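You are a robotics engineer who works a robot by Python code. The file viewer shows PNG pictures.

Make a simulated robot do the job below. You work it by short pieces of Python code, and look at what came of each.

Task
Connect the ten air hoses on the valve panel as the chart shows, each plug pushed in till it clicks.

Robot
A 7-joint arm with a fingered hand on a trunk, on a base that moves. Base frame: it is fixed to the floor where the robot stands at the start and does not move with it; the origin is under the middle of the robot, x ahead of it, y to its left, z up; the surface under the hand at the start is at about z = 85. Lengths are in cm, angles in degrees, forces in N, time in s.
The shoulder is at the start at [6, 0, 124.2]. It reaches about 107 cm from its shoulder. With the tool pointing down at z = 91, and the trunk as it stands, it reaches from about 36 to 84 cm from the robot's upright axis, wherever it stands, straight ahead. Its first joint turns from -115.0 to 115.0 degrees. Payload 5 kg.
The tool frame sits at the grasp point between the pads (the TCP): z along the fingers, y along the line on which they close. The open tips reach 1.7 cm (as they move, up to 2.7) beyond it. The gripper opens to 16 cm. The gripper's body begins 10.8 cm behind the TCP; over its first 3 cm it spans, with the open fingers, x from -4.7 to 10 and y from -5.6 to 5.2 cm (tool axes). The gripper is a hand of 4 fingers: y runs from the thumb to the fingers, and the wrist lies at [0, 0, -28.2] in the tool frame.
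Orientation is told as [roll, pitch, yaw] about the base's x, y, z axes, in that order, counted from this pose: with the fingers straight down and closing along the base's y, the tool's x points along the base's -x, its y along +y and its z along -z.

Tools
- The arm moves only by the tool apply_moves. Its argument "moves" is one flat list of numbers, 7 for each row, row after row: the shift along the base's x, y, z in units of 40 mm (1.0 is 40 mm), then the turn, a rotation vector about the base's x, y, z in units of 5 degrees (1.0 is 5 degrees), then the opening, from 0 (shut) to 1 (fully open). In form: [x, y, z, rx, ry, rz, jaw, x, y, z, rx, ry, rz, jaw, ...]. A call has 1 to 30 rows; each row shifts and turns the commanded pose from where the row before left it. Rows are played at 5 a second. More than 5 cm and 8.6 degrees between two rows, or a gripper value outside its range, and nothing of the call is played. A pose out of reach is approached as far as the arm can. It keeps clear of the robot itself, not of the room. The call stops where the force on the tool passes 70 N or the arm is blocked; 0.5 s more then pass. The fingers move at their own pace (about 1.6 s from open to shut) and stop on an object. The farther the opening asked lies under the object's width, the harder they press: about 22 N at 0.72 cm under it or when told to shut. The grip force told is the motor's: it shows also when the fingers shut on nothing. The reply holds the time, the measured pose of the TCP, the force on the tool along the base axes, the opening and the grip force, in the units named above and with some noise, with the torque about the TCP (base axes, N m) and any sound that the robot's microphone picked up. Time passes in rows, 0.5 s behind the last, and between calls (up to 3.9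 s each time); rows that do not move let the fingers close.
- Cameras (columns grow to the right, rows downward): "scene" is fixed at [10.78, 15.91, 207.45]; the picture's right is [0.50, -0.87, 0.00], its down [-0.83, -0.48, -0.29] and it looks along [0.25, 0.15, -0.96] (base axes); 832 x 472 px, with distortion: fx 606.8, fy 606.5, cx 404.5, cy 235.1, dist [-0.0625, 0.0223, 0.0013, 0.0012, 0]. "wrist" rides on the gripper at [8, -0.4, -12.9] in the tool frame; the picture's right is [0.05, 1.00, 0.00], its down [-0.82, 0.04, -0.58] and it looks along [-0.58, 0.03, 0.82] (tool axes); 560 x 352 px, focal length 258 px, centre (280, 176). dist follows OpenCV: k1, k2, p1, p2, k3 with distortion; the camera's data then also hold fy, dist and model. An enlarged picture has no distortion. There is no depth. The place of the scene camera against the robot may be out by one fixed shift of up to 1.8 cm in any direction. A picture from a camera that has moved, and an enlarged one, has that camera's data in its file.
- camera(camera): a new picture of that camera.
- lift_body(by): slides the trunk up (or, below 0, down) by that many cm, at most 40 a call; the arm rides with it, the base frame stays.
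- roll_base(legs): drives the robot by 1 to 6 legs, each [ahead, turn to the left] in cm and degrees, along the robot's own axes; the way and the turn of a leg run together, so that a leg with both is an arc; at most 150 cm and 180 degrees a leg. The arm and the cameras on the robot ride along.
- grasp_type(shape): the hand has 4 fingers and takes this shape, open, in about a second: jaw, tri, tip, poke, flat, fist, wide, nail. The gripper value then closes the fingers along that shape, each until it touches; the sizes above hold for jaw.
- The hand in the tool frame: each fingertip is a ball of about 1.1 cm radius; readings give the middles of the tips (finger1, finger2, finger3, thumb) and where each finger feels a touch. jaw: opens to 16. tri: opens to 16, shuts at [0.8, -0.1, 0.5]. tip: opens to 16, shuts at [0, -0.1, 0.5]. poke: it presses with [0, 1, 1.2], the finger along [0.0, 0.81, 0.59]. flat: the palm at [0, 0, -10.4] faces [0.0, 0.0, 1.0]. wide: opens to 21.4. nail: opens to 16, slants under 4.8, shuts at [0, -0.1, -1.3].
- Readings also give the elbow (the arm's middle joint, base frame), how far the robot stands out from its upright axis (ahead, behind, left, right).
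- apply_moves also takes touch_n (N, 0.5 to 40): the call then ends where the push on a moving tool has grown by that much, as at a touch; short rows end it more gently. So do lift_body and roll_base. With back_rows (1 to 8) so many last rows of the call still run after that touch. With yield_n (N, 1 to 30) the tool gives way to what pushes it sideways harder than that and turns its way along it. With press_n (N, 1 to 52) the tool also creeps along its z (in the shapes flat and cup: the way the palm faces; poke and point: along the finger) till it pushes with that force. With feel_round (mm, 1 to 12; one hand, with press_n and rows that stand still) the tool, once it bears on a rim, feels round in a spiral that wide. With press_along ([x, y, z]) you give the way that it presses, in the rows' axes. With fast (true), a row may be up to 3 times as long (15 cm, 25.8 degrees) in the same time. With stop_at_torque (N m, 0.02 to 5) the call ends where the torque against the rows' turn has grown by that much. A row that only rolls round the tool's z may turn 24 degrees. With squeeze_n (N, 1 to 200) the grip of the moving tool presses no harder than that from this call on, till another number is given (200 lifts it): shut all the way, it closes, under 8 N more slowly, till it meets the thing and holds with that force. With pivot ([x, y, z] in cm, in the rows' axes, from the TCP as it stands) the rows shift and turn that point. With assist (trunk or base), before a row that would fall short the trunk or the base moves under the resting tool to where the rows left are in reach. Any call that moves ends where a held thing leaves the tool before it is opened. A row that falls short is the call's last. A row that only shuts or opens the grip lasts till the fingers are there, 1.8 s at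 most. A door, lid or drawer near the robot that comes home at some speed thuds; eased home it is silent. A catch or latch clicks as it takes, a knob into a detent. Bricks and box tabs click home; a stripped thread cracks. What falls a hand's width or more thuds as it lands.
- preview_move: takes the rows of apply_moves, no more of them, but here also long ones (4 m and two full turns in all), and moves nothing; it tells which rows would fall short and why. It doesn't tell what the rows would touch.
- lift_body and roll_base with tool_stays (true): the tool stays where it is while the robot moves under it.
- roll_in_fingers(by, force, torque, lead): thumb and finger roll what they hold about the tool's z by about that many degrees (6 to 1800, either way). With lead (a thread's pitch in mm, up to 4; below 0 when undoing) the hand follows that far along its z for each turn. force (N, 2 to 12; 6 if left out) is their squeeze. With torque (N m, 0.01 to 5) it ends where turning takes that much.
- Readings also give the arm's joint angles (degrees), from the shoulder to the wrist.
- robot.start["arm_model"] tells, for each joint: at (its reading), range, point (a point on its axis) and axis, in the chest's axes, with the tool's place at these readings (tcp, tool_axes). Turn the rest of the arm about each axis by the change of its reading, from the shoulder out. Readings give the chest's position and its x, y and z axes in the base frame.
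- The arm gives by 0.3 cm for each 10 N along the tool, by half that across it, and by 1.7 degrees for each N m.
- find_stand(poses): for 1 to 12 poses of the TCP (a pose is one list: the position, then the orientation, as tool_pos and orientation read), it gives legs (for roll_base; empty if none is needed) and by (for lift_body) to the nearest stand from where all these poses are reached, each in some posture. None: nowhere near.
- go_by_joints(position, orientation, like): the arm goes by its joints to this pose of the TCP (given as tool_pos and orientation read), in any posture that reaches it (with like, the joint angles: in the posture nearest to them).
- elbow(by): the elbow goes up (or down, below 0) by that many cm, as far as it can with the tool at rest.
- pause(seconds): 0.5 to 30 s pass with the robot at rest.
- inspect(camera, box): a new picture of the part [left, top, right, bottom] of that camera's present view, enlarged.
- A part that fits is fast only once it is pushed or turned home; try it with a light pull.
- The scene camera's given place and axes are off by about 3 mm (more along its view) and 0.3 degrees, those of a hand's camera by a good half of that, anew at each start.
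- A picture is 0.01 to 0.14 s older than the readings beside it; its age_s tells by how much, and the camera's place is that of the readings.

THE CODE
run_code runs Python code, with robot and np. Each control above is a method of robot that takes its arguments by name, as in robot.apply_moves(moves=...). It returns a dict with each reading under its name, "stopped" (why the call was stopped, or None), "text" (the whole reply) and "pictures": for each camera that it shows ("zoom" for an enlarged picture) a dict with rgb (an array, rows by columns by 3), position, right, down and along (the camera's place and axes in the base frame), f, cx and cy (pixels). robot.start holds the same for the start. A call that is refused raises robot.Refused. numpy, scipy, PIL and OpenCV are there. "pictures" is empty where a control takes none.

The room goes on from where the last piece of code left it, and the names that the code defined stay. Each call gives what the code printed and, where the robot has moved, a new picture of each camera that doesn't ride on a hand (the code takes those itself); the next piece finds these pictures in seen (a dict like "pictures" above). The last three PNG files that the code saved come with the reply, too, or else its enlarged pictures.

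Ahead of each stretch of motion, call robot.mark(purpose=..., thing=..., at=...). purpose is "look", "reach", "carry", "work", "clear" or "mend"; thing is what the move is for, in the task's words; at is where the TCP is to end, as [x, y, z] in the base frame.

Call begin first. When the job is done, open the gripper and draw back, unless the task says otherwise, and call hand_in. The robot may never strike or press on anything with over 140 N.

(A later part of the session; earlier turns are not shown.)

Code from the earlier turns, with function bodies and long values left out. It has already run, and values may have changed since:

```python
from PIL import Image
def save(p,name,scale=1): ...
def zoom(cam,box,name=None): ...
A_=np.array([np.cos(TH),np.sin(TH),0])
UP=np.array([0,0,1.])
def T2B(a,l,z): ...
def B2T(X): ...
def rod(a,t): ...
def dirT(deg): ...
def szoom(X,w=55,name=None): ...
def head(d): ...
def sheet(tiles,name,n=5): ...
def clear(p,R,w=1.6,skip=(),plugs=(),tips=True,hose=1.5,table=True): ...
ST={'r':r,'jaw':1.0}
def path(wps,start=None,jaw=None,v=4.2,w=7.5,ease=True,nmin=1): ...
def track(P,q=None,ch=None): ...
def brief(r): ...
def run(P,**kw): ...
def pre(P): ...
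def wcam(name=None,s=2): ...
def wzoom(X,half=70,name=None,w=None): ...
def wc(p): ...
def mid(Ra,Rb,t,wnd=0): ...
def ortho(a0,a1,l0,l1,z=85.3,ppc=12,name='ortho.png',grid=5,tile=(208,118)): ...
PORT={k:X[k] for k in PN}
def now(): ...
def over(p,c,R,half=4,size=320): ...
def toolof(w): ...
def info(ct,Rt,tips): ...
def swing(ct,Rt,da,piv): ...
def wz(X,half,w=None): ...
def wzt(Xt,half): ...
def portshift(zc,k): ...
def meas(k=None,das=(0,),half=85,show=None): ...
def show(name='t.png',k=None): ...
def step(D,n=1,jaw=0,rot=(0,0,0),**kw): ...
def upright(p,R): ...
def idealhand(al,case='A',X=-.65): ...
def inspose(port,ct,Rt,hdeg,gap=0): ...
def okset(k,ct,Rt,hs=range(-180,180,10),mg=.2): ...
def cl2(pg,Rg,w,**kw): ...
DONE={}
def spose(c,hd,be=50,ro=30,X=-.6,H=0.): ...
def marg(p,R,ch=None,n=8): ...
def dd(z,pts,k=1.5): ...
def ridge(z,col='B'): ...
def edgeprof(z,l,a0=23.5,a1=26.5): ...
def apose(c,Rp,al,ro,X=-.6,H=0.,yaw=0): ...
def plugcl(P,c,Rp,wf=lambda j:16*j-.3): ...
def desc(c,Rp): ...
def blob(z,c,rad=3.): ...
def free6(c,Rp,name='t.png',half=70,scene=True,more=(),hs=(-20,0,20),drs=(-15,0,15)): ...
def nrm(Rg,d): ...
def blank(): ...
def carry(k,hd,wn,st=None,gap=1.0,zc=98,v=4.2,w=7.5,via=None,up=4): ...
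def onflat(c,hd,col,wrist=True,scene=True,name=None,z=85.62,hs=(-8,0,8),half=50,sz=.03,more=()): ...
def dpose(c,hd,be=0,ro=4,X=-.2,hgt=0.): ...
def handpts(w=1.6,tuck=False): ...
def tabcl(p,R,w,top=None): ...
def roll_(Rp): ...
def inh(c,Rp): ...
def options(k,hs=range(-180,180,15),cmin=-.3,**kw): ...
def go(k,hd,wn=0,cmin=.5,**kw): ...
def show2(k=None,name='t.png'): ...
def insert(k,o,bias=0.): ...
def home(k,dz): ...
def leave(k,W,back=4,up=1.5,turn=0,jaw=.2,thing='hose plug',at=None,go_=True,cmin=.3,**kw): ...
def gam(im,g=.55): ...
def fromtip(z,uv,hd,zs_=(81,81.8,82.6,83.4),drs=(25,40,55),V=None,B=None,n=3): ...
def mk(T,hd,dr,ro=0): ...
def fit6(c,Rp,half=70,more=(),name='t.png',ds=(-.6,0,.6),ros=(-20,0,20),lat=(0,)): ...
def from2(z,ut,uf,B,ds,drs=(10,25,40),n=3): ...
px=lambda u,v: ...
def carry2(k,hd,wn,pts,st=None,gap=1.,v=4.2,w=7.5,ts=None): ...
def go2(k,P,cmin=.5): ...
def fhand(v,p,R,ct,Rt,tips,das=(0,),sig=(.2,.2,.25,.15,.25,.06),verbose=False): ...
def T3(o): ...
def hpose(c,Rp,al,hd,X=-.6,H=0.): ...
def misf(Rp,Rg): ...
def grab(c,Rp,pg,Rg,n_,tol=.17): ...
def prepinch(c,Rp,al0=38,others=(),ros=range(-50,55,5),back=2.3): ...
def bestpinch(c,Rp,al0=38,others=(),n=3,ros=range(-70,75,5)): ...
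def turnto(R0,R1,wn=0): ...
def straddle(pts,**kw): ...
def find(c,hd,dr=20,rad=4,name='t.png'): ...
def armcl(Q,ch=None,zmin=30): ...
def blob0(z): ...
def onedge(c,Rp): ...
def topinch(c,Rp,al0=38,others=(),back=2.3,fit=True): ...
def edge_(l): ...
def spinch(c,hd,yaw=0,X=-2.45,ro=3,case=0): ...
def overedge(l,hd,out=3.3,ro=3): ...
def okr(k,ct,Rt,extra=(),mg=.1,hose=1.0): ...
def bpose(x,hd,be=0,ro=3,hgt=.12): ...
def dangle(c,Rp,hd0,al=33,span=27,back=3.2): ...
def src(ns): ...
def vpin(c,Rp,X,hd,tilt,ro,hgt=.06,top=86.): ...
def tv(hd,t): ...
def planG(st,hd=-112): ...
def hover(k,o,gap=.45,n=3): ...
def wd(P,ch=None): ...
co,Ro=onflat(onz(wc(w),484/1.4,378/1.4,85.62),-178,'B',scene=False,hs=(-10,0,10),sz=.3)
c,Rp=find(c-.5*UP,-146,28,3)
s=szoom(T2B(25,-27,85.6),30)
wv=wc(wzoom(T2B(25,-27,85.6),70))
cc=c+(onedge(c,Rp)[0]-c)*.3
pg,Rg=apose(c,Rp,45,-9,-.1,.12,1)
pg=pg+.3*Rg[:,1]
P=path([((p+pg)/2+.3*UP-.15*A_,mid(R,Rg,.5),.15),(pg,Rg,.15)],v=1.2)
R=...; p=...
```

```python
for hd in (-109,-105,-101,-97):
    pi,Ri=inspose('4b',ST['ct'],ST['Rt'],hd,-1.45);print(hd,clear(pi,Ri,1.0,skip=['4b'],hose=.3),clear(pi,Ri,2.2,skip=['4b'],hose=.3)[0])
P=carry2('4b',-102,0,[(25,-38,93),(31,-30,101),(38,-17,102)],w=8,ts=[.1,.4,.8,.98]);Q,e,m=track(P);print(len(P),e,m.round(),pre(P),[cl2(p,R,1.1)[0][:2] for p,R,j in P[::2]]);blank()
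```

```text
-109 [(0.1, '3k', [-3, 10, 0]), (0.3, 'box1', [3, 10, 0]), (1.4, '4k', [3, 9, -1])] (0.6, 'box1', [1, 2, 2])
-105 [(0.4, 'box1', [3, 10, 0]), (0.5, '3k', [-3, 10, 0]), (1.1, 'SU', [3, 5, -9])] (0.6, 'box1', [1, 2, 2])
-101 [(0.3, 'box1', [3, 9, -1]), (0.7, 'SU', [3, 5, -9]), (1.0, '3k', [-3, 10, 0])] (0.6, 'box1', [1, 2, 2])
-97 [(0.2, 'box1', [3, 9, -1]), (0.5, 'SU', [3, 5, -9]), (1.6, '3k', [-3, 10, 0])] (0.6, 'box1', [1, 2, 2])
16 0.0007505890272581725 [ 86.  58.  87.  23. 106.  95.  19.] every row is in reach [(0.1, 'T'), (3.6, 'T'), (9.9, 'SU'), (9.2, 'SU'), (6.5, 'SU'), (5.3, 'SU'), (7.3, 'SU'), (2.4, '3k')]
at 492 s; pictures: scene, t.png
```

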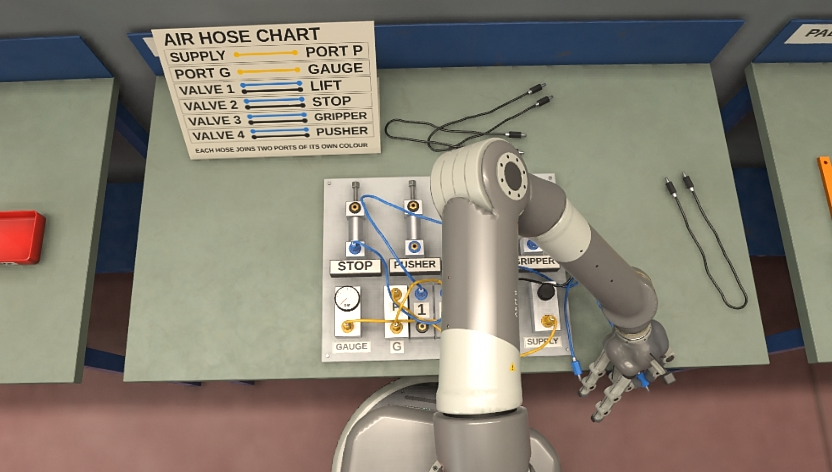

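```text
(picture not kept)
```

```python
P=carry2('4b',-103,0,[(24.5,-38.5,93),(31,-30,101),(37.5,-17,102)],w=8,ts=[.1,.4,.8,.98]);o=go2('4b',P,cmin=.3)
```

```text
16 clear 1.0 every row is in reach
t 495.4 T [ 40.04 -10.63  93.88] o [-1.0, -45.3, 109.5] F [0.9, 0.5, -0.2] M [0.0, 0.02, 0.02] w 1.04 g 10.2 q [ 19  54 -17 121  46  71  69] stop: None
   | touch: [-, [-0.04, 0.6, 0.52], -, [0.03, -0.79, 0.4]]
   | joints allow a turn about the tool's z of: [160.0, -340.0]
c [-0.08 -0.17  0.44] alpha 46.8 side -1.2 pinch X 0.03 H 0.05 q 0.82 tilt 2.3  | tip-port [-0.06 -0.25  1.05] portshift [ 0.07 -0.01  0.02] 0.96
at 495 s; pictures: scene, t.png
```

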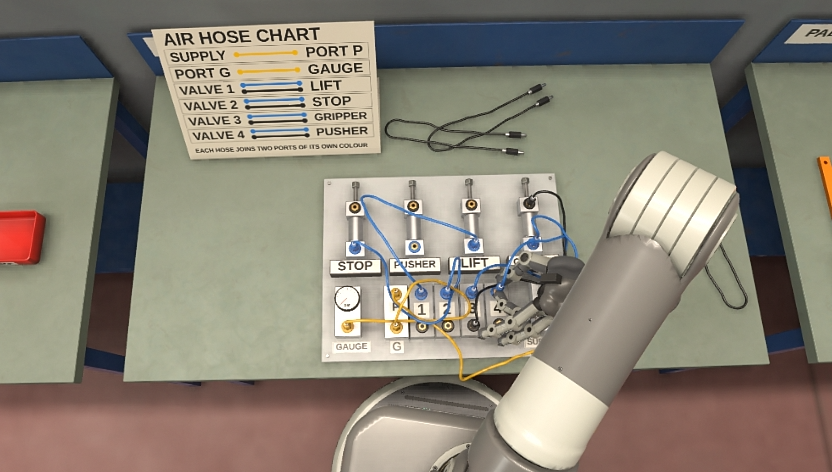

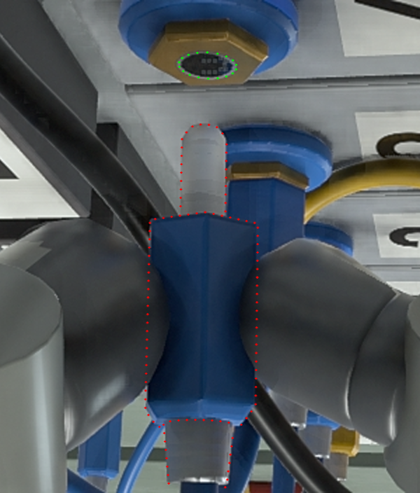

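```python
r=step([0,0,0],1,0,squeeze_n=24);print(r['width'],r['finger_force'],r['text'][:900]);o=meas('4b');show2('4b')
```

```text
0.99 9.5 time_s: 495.9
tool_pos: [39.71, 11.67, 93.88]
orientation: [-1.0, -45.2, 109.5]
force: [-0.5, 0.6, -0.2]
mean force: [0.2, -0.19, -0.2]
wrist_torque: [0.02, 0.01, -0.03]
width: 0.99
finger_force: 9.5
shape: tip
fingertips: [[3.01, 9.51, 0.5], [-0.01, 1.34, 0.56], [-3.01, 9.27, 0.46], [-0.01, -1.76, 0.42]]
touch: [-, [0.01, 0.59, 0.57], -, [0.02, -0.81, 0.41]]
joint angles: [19.2, 54.3, -16.8, 121.0, 46.2, 70.5, 69.0]
elbow: [39.01, 2.81, 151.66]
joints allow a turn about the tool's z of: [160.0, -340.0]
trunk travel left (down, up): [-92.9, 6.1]
robot x, y, heading: [0.11, 0.12, 21.8]
stands out: [48.5, 30.2, 34.5, 34.5]
chest position: [-0.04, 0.02, 131.93]
chest axes: [[0.9279, 0.3729, 0.0], [-0.3729, 0.9279, 0.0001], [0.0001, -0.0001, 1.0]]
c [-0.09 -0.22  0.51] alpha 47.8 side 0.1 pinch X 0.04 H 0.07 q 0.85 tilt 2.6  | tip-port [-0.13 -0.26  0.99] portshift [ 0.05 -0.01 -0.01] 0.95
at 496 s; pictures: scene, t.png
```

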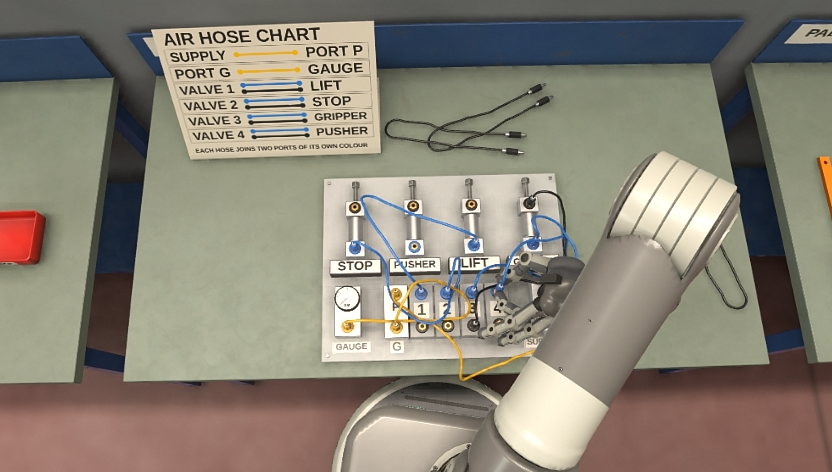

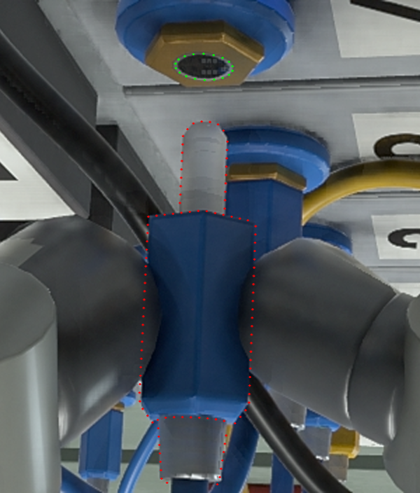

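```python
print(insert('4b',o,0.))
```

```text
enter depth 0.45 F [-2.1, -0.4, 3.2] None
push F [-1.3, 0.3, 17.4] snap True None ['heard: snap']
pull F [-0.7, -2.3, -9.7]
c [-0.1  -0.13  0.52] alpha 46.1 side 0.1 pinch X 0.03 H 0.10 q 0.65 tilt 0.9  | tip-port [ 0.07  0.   -1.24] portshift [ 0.07 -0.01  0.01] 0.26
True
at 499 s; pictures: scene, t.png
```

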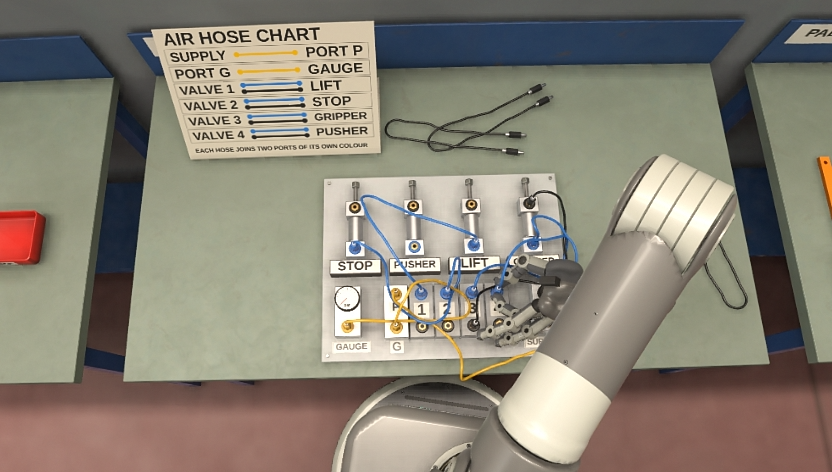

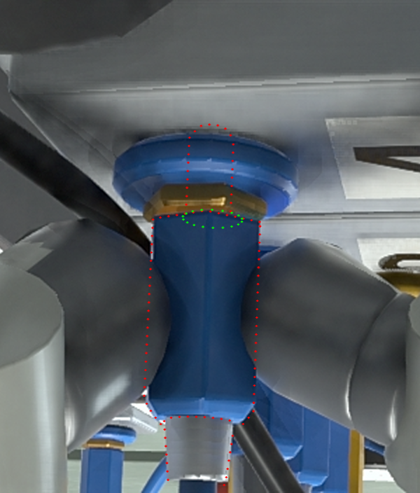

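```python
pg,Rg=dpose(T2B(26,-27,85.62),-125,X=-2.4,hgt=.12,ro=4);p,R=now();f=turnto(R,Rg)
W=[(T2B(35,-20,102),f(.3,.4),.2),(T2B(27,-29,99),f(.9,.9),.15),(T2B(26,-30,94),Rg,.12)]
P=leave('4b',W,back=4.5,up=2,thing='blue hose plug',at=pg)
w=wcam('w.png',1.6)
```

```text
turn -22
12 [0.1, 1.5, 2.5, 4.1, 5.5, 5.2, 5.7, 7.6, 9, 8.8, 6.9] every row is in reach
t 502.8 T [ 28.29 -28.68  94.06] o [3.4, -1.5, 77.8] F [26.6, 49.2, 0.7] M [0.11, -0.04, -4.59] w 1.89 g 0.1 q [  7  46 -39 133  60  36 101] stop: None
   | joints allow a turn about the tool's z of: [90.0, -360.0]
at 503 s; pictures: scene, w.png
```

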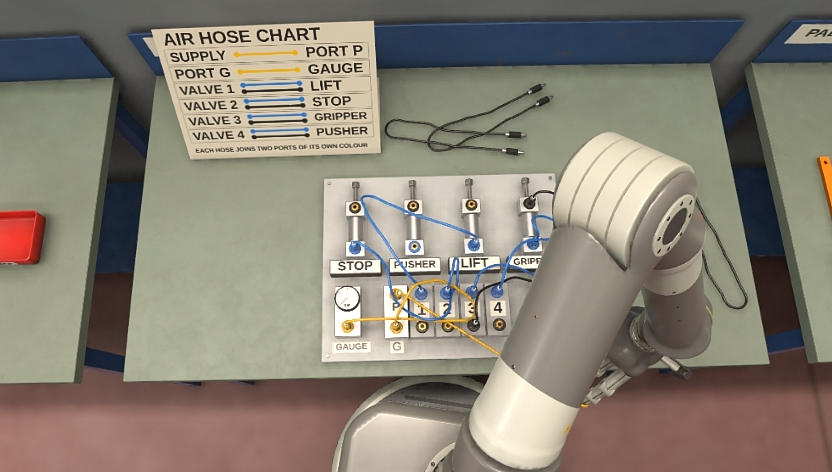

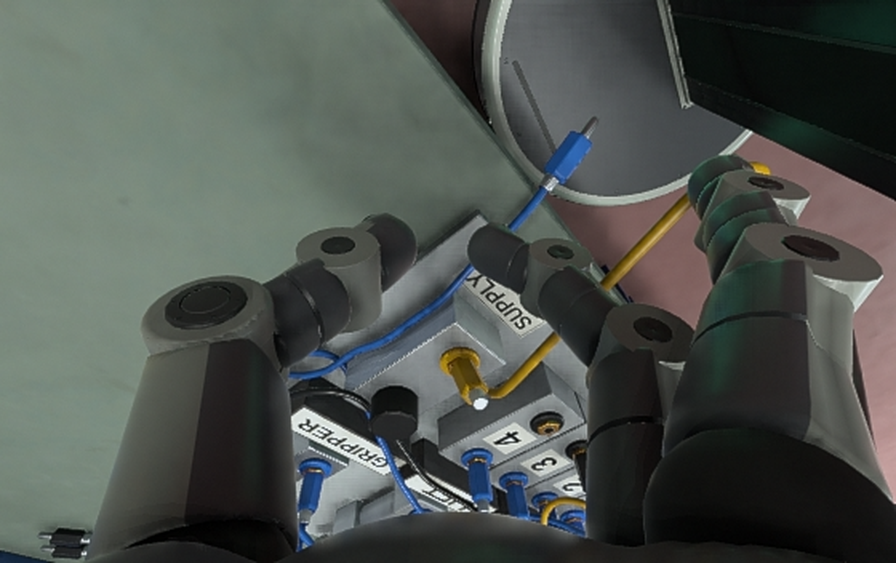

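```python
robot.mark(purpose='mend',thing='yellow hose hooked by a spare finger',at=T2B(31,-27,95).tolist())
r=step(T2B(5,3,1),3,.12);brief(r);print(r['fingertips']);w=wcam('w.png',1.6)
```

```text
t 503.9 T [ 32.   -26.95  94.97] o [3.2, 0.1, 83.3] F [15.5, 13.0, -5.7] M [-0.26, -0.35, -1.39] w 1.89 g 0.0 q [ -2  46 -40 132  56  36 108] stop: None
   | joints allow a turn about the tool's z of: [90.0, -360.0]
[[3.02, 13.3, -2.35], [-0.04, 2.04, 0.65], [-3.07, 12.51, -1.56], [0.02, -2.29, 0.41]]
at 504 s; pictures: scene, w.png
```

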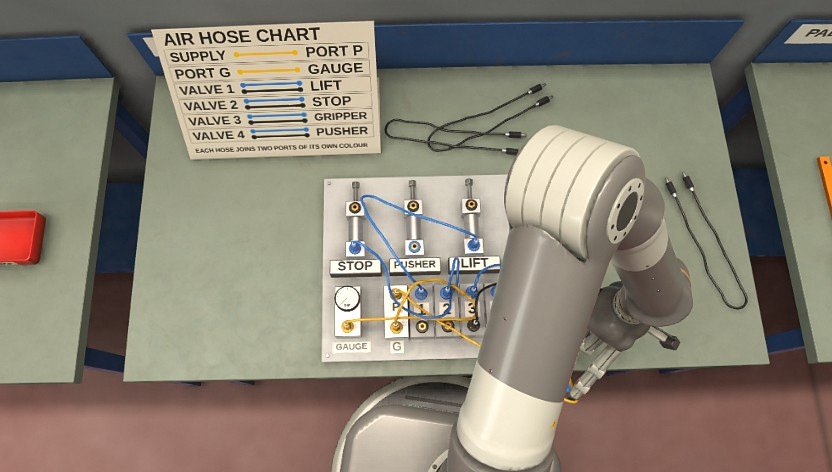

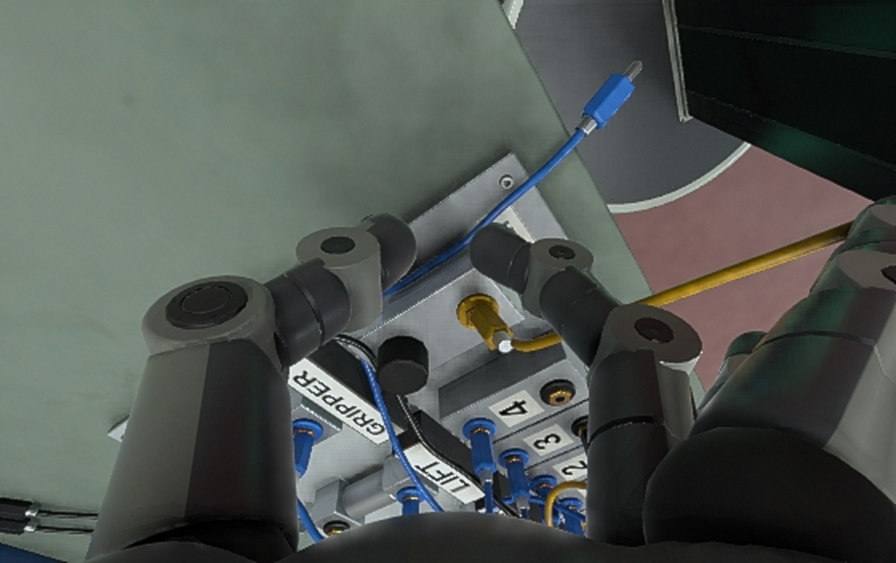

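```python
r=step(T2B(3,5,2.5),3,.12);brief(r);print(r['fingertips']);w=wcam('w.png',1.6);p,R=now();s=szoom(p+R@np.array([3,12,-2]),60);save(s,'s.png')
```

```text
t 505.1 T [ 34.26 -22.23  97.58] o [3.6, -0.1, 85.9] F [4.9, 1.6, -2.9] M [0.01, -0.26, -0.14] w 1.89 g 0.1 q [-13  41 -43 134  51  37 116] stop: None
   | joints allow a turn about the tool's z of: [80.0, -360.0]
[[3.01, 12.97, -2.05], [-0.04, 2.04, 0.65], [-3.07, 12.51, -1.56], [0.02, -2.29, 0.41]]
at 506 s; pictures: scene, w.png, s.png
```

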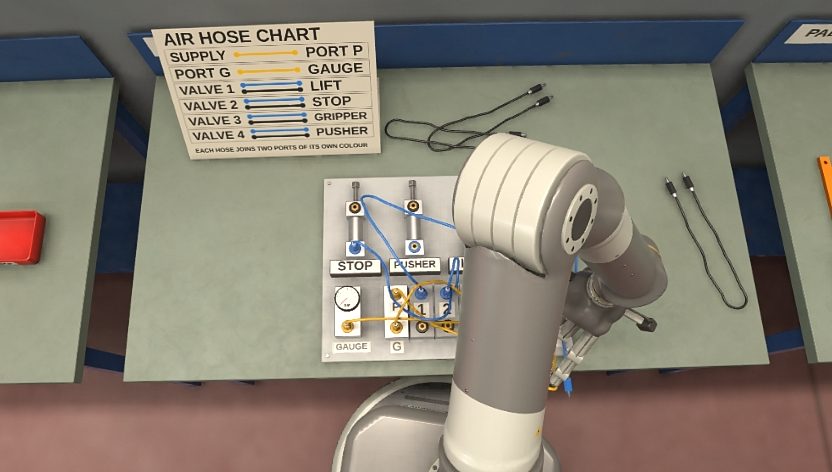

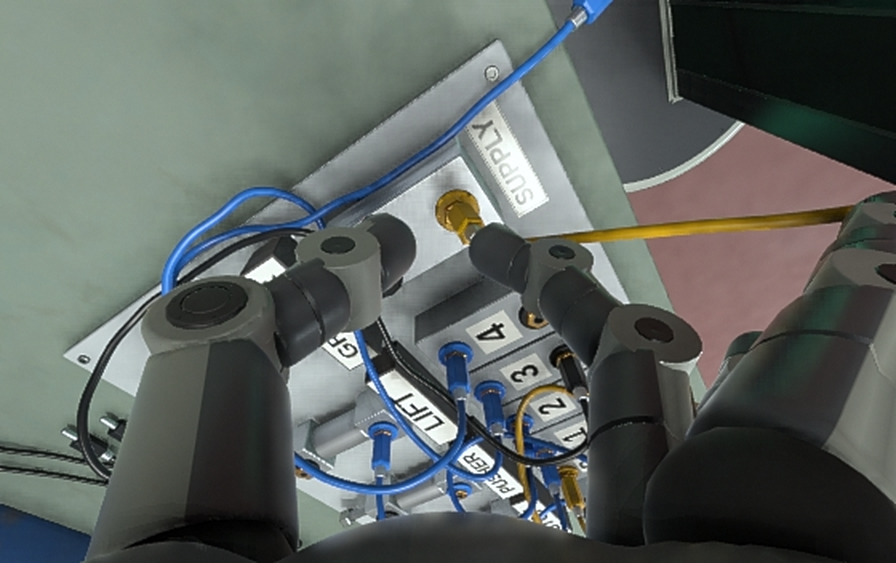

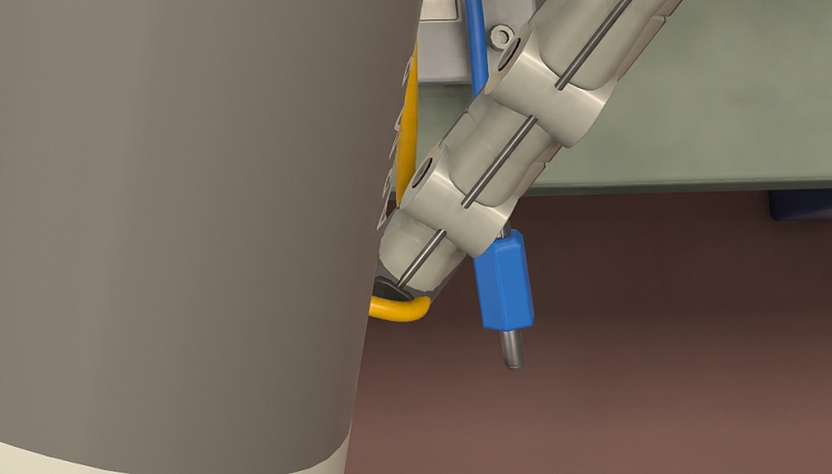

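```python
r=step(T2B(2.5,8,2),4,0.);r=step([0,0,0],1,0.);brief(r);print(r['fingertips']);w=wcam('w.png',1.6)
```

```text
t 507.6 T [ 36.64 -13.96  99.67] o [4.3, -0.2, 86.5] F [0.4, -0.2, 0.1] M [0.02, -0.02, -0.01] w 0.0 g 21.5 q [-29  37 -46 138  48  38 129] stop: None
   | mean force: [2.39, -0.87, -1.43]
   | joints allow a turn about the tool's z of: [90.0, -360.0]
[[3.0, 9.85, 0.24], [0.01, 0.8, 0.84], [-3.01, 10.67, 0.03], [-0.04, -0.9, 0.46]]
at 508 s; pictures: scene, w.png
```

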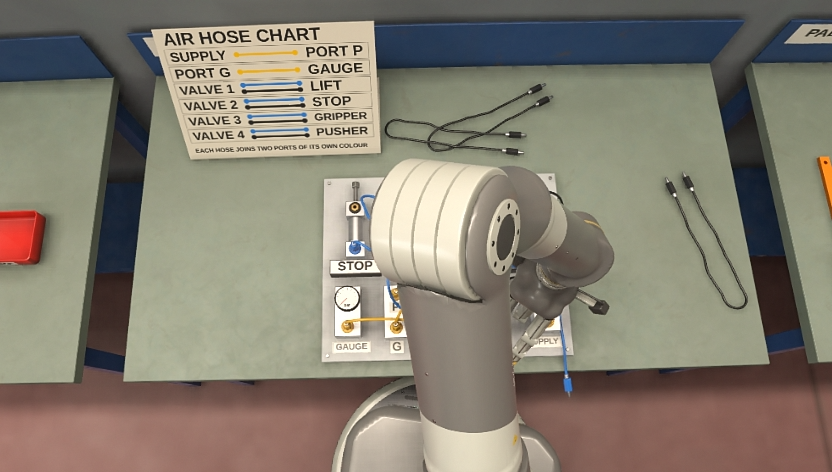

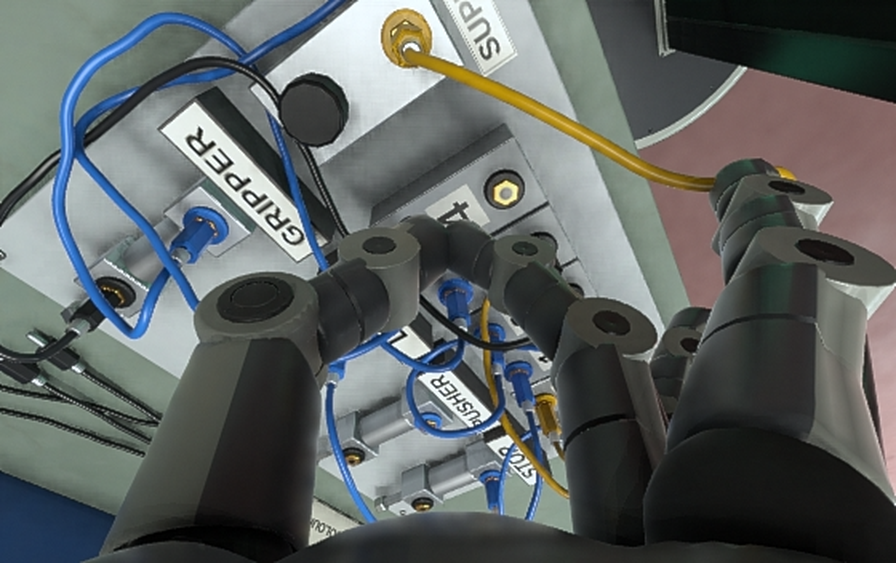

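```python
z=zoom('wrist',[410,75,530,150]);save(gam(z['rgb'],.7),'z.png',1.5);p,R=now();s=szoom(p+R@np.array([3,10,1]),40);save(s,'s.png')
```

```text
at 510 s; pictures: z.png, s.png
```

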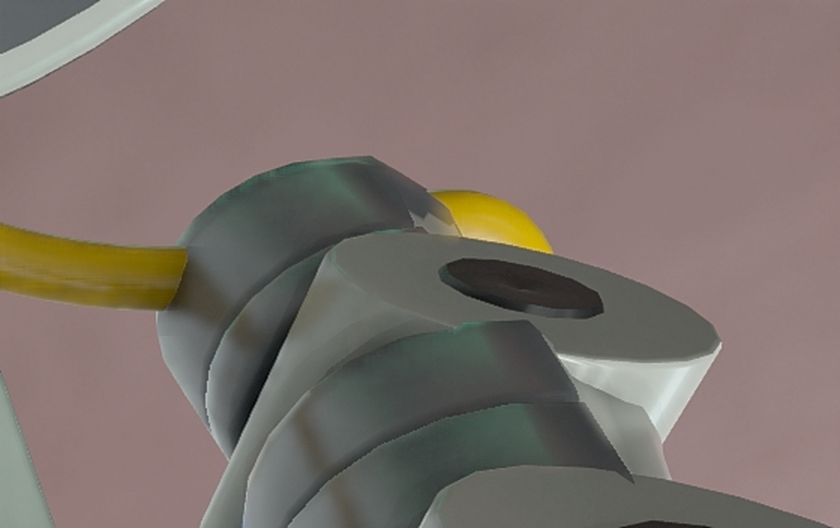

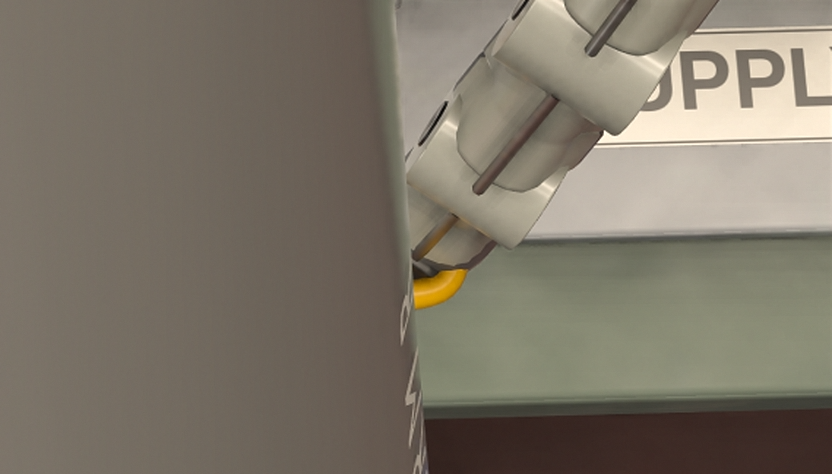

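```python
robot.mark(purpose='mend',thing='free the yellow hose from the spare finger',at=T2B(41.5,-13,110).tolist())
r=step(T2B(5,1,10),6,0.,touch_n=5);brief(r);print(r['fingertips']);w=wcam('w.png',1.6)
```

```text
t 512.9 T [ 38.68 -13.83 103.65] o [3.5, -0.3, 87.0] F [2.3, -1.3, -2.5] M [0.08, -0.26, 0.2] w 0.0 g 22.4 q [-36  34 -54 136  38  44 137] stop: stopped in row 3: the force on the tool changed by as much as was asked; the commanded pose now lies on the row's line, as far along as the tool got
   | joints allow a turn about the tool's z of: [90.0, -360.0]
   | stopped in row 3: the force on the tool changed by as much as was asked; the commanded pose now lies on the row's line, as far along as the tool got
[[3.07, 9.02, 0.68], [0.01, 0.8, 0.84], [-3.0, 10.11, 0.33], [-0.04, -0.9, 0.46]]
at 513 s; pictures: scene, w.png
```

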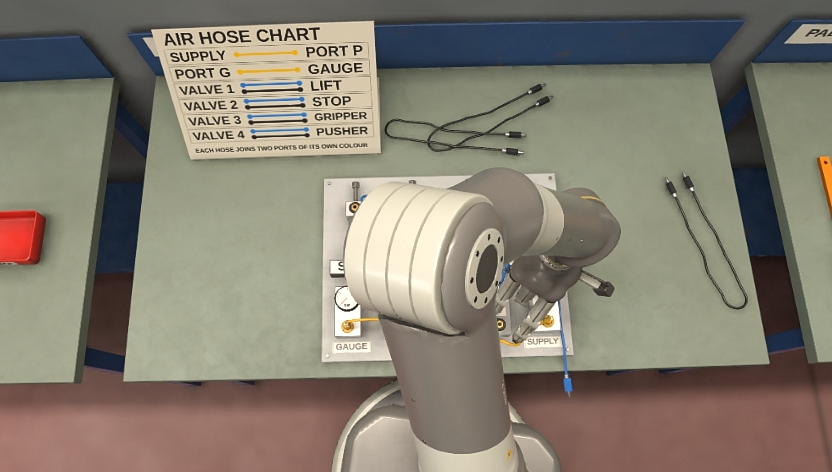

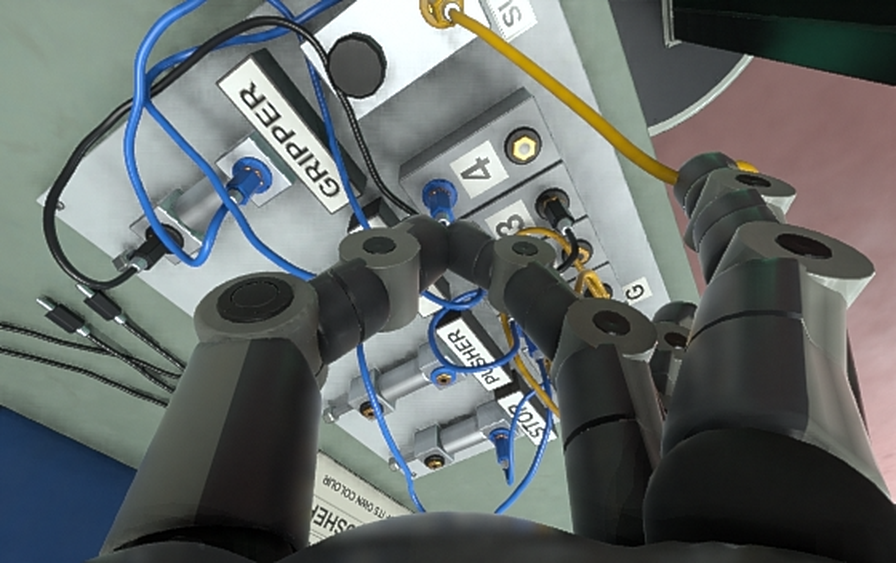

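```python
z=zoom('wrist',[400,75,500,138]);save(gam(z['rgb'],.65),'z.png',1.6);p,R=now();s=szoom(p+R@np.array([3,9.5,1.5]),30);save(gam(s['rgb'],.8),'s.png');print(ST['r']['text'])
```

```text
time_s: 512.9
tool_pos: [40.23, 8.28, 103.65]
orientation: [3.5, -0.3, 87.0]
force: [2.3, -1.3, -2.5]
wrist_torque: [0.08, -0.26, 0.2]
width: 0.0
finger_force: 22.4
shape: tip
fingertips: [[3.07, 9.02, 0.68], [0.01, 0.8, 0.84], [-3.0, 10.11, 0.33], [-0.04, -0.9, 0.46]]
joint angles: [-35.9, 33.6, -53.7, 135.6, 38.0, 43.6, 136.6]
elbow: [20.62, 20.37, 162.91]
joints allow a turn about the tool's z of: [90.0, -360.0]
trunk travel left (down, up): [-92.8, 6.2]
robot x, y, heading: [0.11, 0.12, 21.8]
stands out: [48.3, 30.2, 34.5, 34.5]
chest position: [0.03, -0.01, 131.93]
chest axes: [[0.9279, 0.3729, -0.0003], [-0.3729, 0.9279, 0.0001], [0.0003, 0.0, 1.0]]
stopped in row 3: the force on the tool changed by as much as was asked; the commanded pose now lies on the row's line, as far along as the tool got
at 515 s; pictures: z.png, s.png
```

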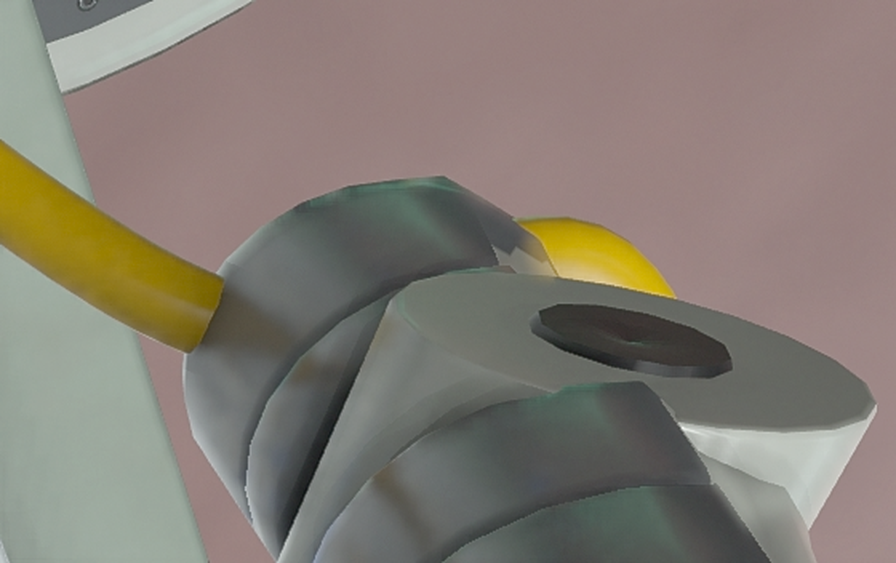

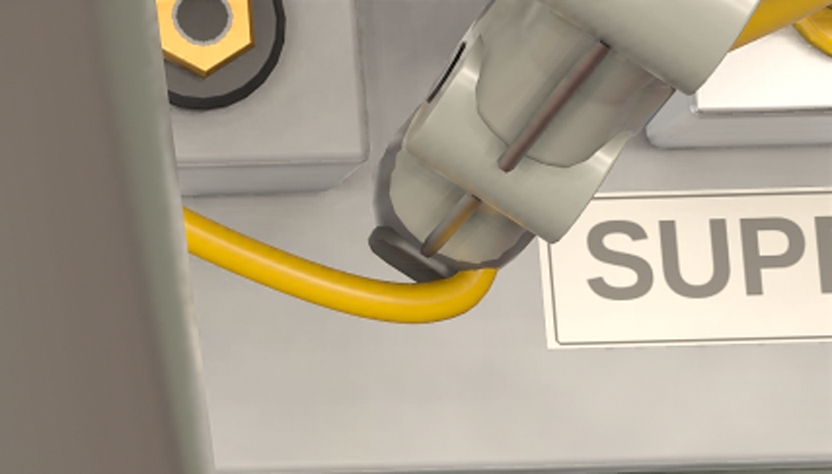

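```python
p,R=now();ft=R@np.array([3.07,9.02,.68]);S_=PORT['SU']+4.2*UP;d=p+ft-S_;Lh=np.linalg.norm(d);print(B2T(p+ft),Lh,head(d))
R1=rod(UP,np.radians(22))@R;ft1=R1@np.array([3.07,9.02,.68])
def at(hd,rr,el): return S_+rr*(dirT(hd)*np.cos(np.radians(el))+UP*np.sin(np.radians(el)))
Rm=mid(R,R1,.5)
W=[(at(85,Lh-.9,40)-Rm@np.array([3.07,9.02,.68]),Rm,0),(at(58,Lh-1.2,40)-ft1,R1,0)]
P=path(W,jaw=0,v=2.5);print(pre(P),B2T(W[-1][0]),cl2(W[-1][0],R1,0.)[:2])
r=run(P,touch_n=8)
if not r['stopped']:
    r=step((at(58,3,35)-S_),5,0.,touch_n=10);brief(r)
w=wcam('w.png',1.6)
```

```text
[ 29.46 -11.19 103.42] 13.517577503872351 119.33216522983832
every row is in reach [ 48.79 -10.75 102.26] [(6.3, 'LIb', [-1, -1, 2]), (6.5, '3b', [-3, 10, 0])]
t 522.3 T [ 48.71 -10.61 102.23] o [4.0, -0.1, 108.7] F [-0.5, -2.3, -1.3] M [0.07, -0.08, 0.11] w 0.0 g 21.6 q [-35  41 -46 120  32  49 130] stop: None
   | joints allow a turn about the tool's z of: [100.0, -360.0]
t 523.8 T [ 49.16 -10.09 102.87] o [2.9, -0.1, 109.6] F [-0.4, -5.7, -5.0] M [0.23, -0.34, 0.34] w 0.0 g 21.6 q [-36  40 -46 120  32  49 130] stop: stopped in row 4: the force on the tool changed by as much as was asked; the commanded pose now lies on the row's line, as far along as the tool got
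   | joints allow a turn about the tool's z of: [100.0, -360.0]
   | stopped in row 4: the force on the tool changed by as much as was asked; the commanded pose now lies on the row's line, as far along as the tool got
at 524 s; pictures: scene, w.png
```

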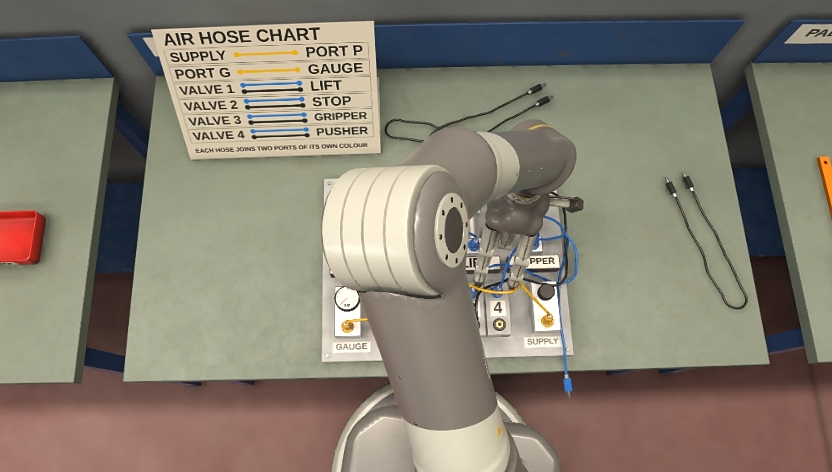

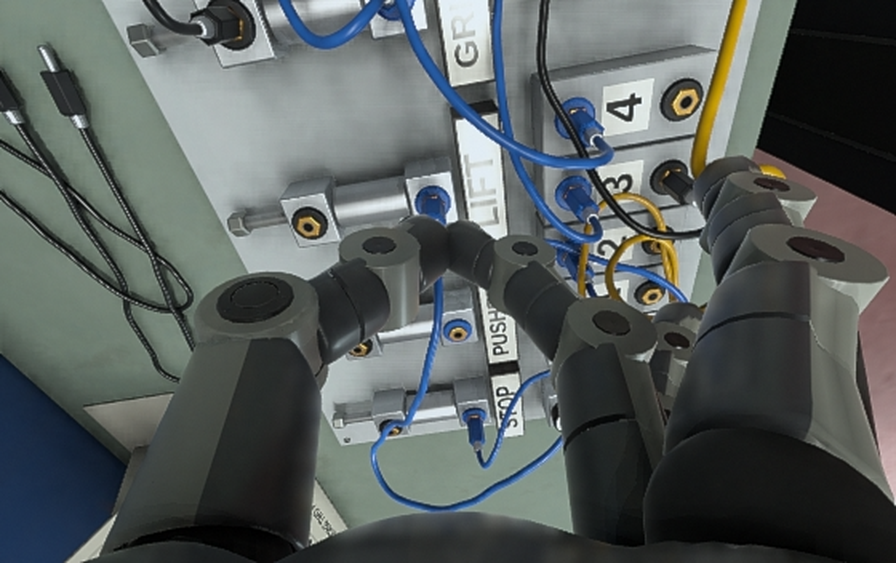

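```python
def lookf():
    z=zoom('wrist',[405,75,505,138]);p,R=now();s=szoom(p+R@np.array([3,9.5,1.5]),22)
    a=Image.fromarray(gam(z['rgb'],.65)).resize((600,377));b=Image.fromarray(gam(s['rgb'],.8)).resize((664,377));im=Image.new('RGB',(1264,377));im.paste(a,(0,0));im.paste(b,(600,0));im.save('z.png')
lookf()
```

```text
at 526 s; pictures: z.png
```

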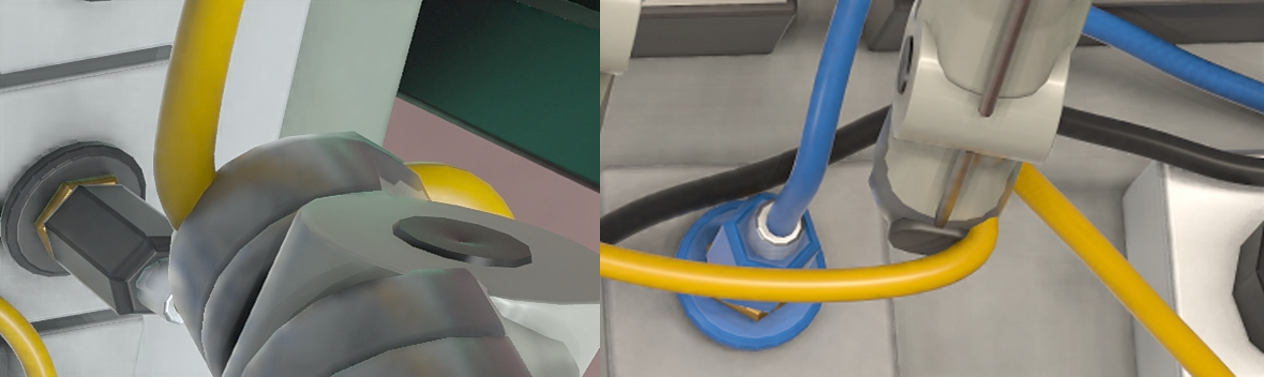

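```python
p,R=now();f0=p+R@np.array(ST['r']['fingertips'][0]);dS=(f0-S_)/np.linalg.norm(f0-S_)
tgt=f0-1.3*dS;p1=tgt-R@np.array([3,12.4,-1.45]);print(B2T(p1),cl2(p1,R,3.)[:2])
r=step(p1-p,4,.25,touch_n=10);r=step([0,0,0],1,.25);brief(r);print(r['fingertips'])
r=step(3.5*dS,6,.25,touch_n=16);brief(r);r=step([0,0,0],5,.25);brief(r);print(r['fingertips']);lookf()
```

```text
[ 51.22 -11.5   99.93] [(4.9, 'LIb', [-1, 3, 2]), (6.1, '3b', [-3, 12, -1])]
t 530.5 T [ 51.41 -11.16 100.14] o [4.3, 0.0, 108.4] F [-0.1, -0.7, 0.3] M [-0.01, 0.0, 0.04] w 3.96 g 0.0 q [-33  46 -44 115  33  50 130] stop: None
   | mean force: [-0.08, -0.4, -0.23]
   | joints allow a turn about the tool's z of: [90.0, -360.0]
[[3.01, 12.51, -1.51], [-0.02, 2.94, 0.66], [-2.99, 12.46, -1.54], [-0.03, -3.25, 0.4]]
t 532.5 T [ 52.09 -10.02 101.31] o [1.3, -0.5, 111.6] F [-0.7, -7.0, -6.0] M [0.51, -0.59, 0.65] w 3.97 g 0.0 q [-34  43 -43 117  34  48 128] stop: stopped in row 6: the force on the tool changed by as much as was asked; the commanded pose now lies on the row's line, as far along as the tool got
   | joints allow a turn about the tool's z of: [90.0, -360.0]
   | stopped in row 6: the force on the tool changed by as much as was asked; the commanded pose now lies on the row's line, as far along as the tool got
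t 533.9 T [ 52.08 -10.   101.34] o [1.4, -0.5, 111.2] F [-0.4, -6.4, -4.7] M [0.47, -0.51, 0.57] w 3.97 g 0.1 q [-34  43 -44 116  34  48 128] stop: None
   | mean force: [-0.33, -6.5, -5.59]
   | joints allow a turn about the tool's z of: [90.0, -360.0]
[[2.97, 12.52, -1.52], [-0.02, 2.94, 0.66], [-2.99, 12.46, -1.54], [-0.03, -3.25, 0.4]]
at 534 s; pictures: scene, z.png
```

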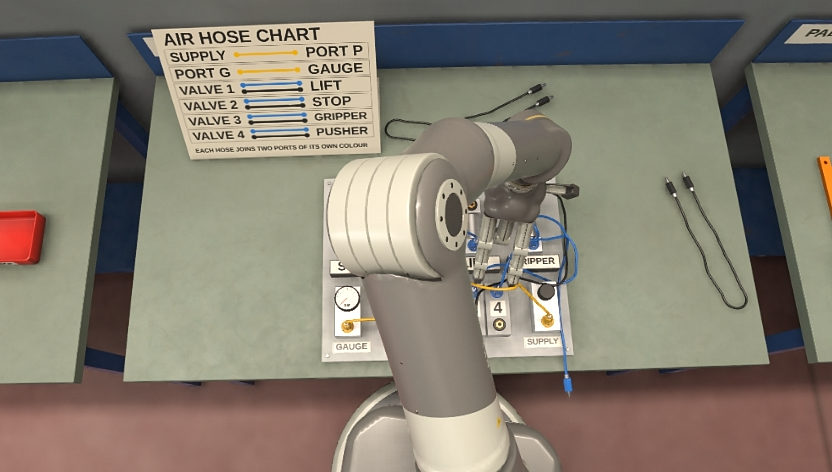

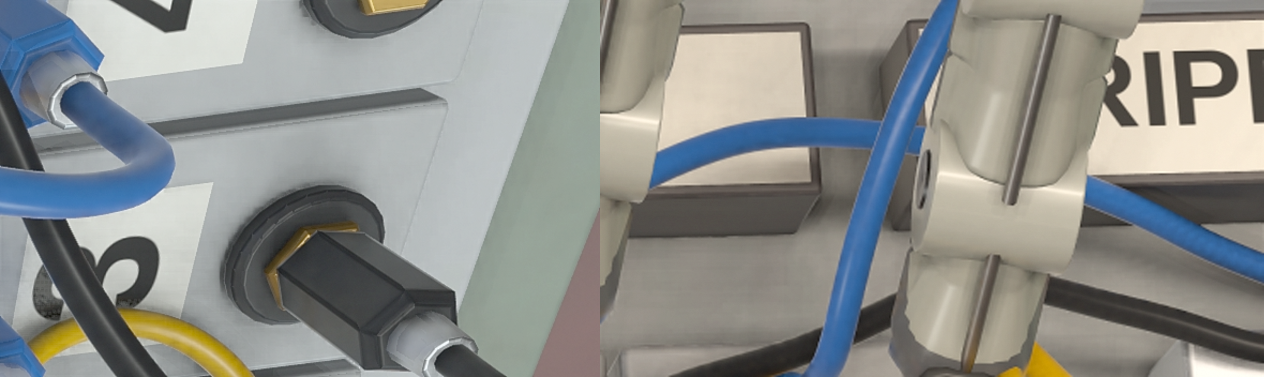

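```python
def lookf():
    p,R=now();X=p+R@(np.array(ST['r']['fingertips'][0])+[0,.3,.3]);z=wzoom(X,55);s=szoom(X,22)
    a=Image.fromarray(gam(z['rgb'],.65)).resize((600,377));b=Image.fromarray(gam(s['rgb'],.8)).resize((664,377));im=Image.new('RGB',(1264,377));im.paste(a,(0,0));im.paste(b,(600,0));im.save('z.png')
lookf()
```

```text
at 534 s; pictures: z.png
```

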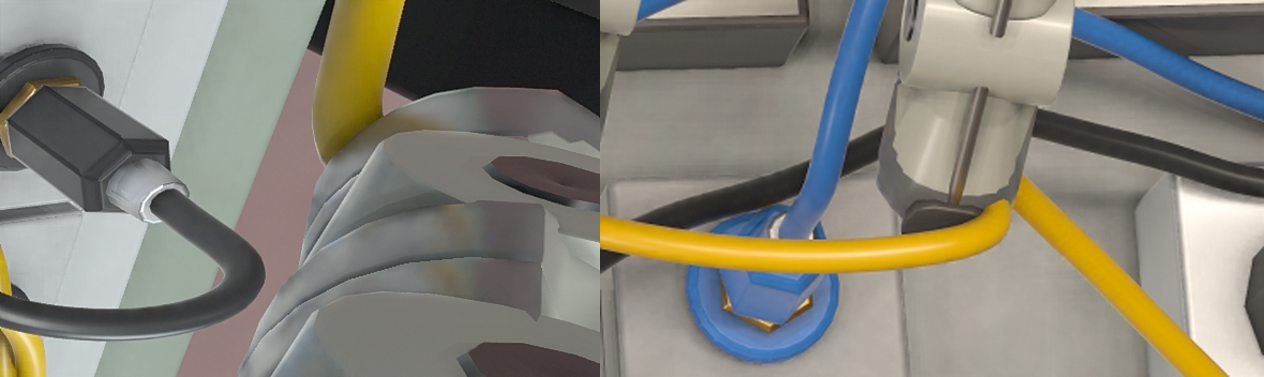

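```python
dh=np.r_[dS[:2],0];dh/=np.linalg.norm(dh)
for i in range(4):
    r=step(1.0*dh-.15*UP,3,.25);r=step([0,0,0],4,.25);F=np.linalg.norm(r['force']);print(i,r['force'],round(F,1),r['fingertips'][0],[l for l in r['text'].split('\n') if 'heard' in l])
    if F<5 or F>23: break
lookf()
```

```text
0 [0.4, -10.3, -6.3] 12.1 [2.98, 12.29, -1.49] []
1 [0.1, -15.3, -10.9] 18.8 [2.96, 13.09, -2.05] []
2 [-0.3, 0.3, -0.3] 0.5 [2.93, 12.24, -1.29] ['heard: pop']
at 541 s; pictures: scene, z.png
```

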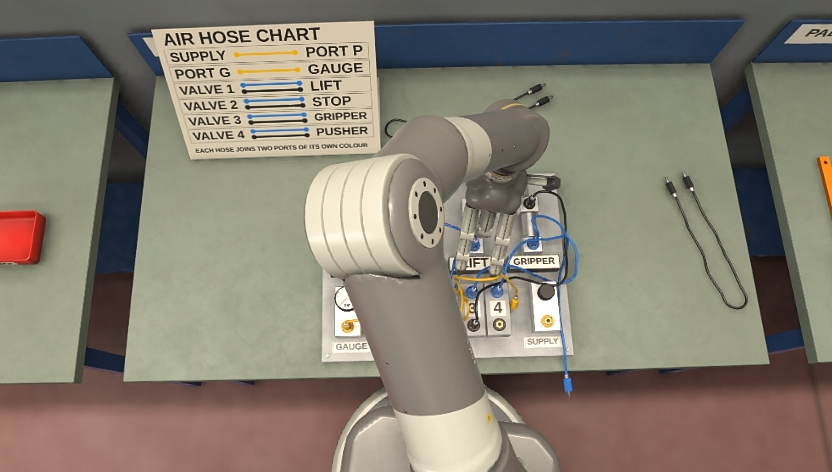

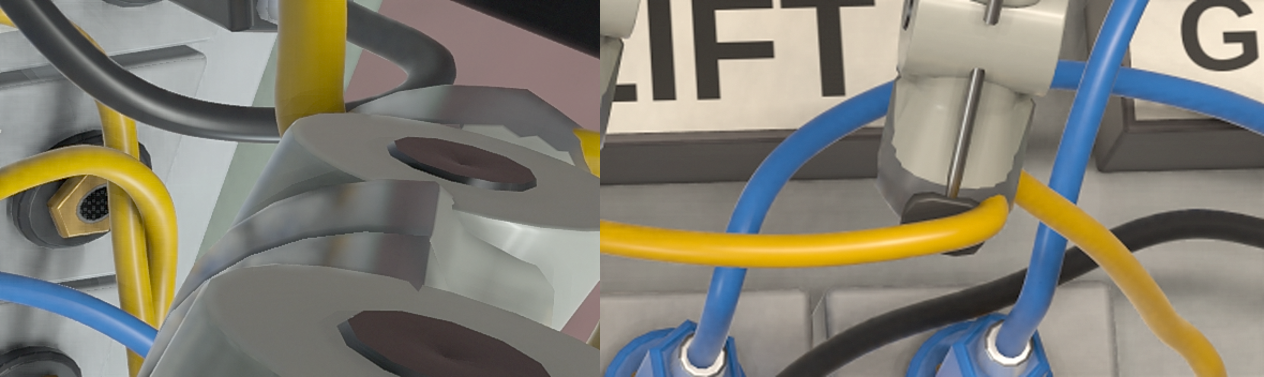

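```python
DONE.pop('SU',None)
ortho(20,52,-32,16,z=92,ppc=22,name='o.png');w=wcam('w.png',1.5)
p,R=now();print(B2T(p),B2T(p+R@np.array(ST['r']['fingertips'][0])),head(R[:,0]))
def Rv(hd,up=0.,fw=0.):
    """upright hand, camera toward hd; finger side raised by up, camera side raised by fw"""
    x=dirT(hd);R=np.c_[x,np.cross(-UP,x),-UP];return rod(R[:,1],np.radians(fw))@rod(x,-np.radians(up))@R
F1=np.array([3,12.4,-1.45]);R_=Rv(140,10);print(B2T(R_@F1),B2T(R_[:,1]))
```

```text
[ 53.58  -7.21 101.24] [ 41.07  -7.75 103.05] -101.12074155156925
[ 5.39 11.09  3.58] [0.63 0.75 0.17]
at 542 s; pictures: o.png, w.png
```

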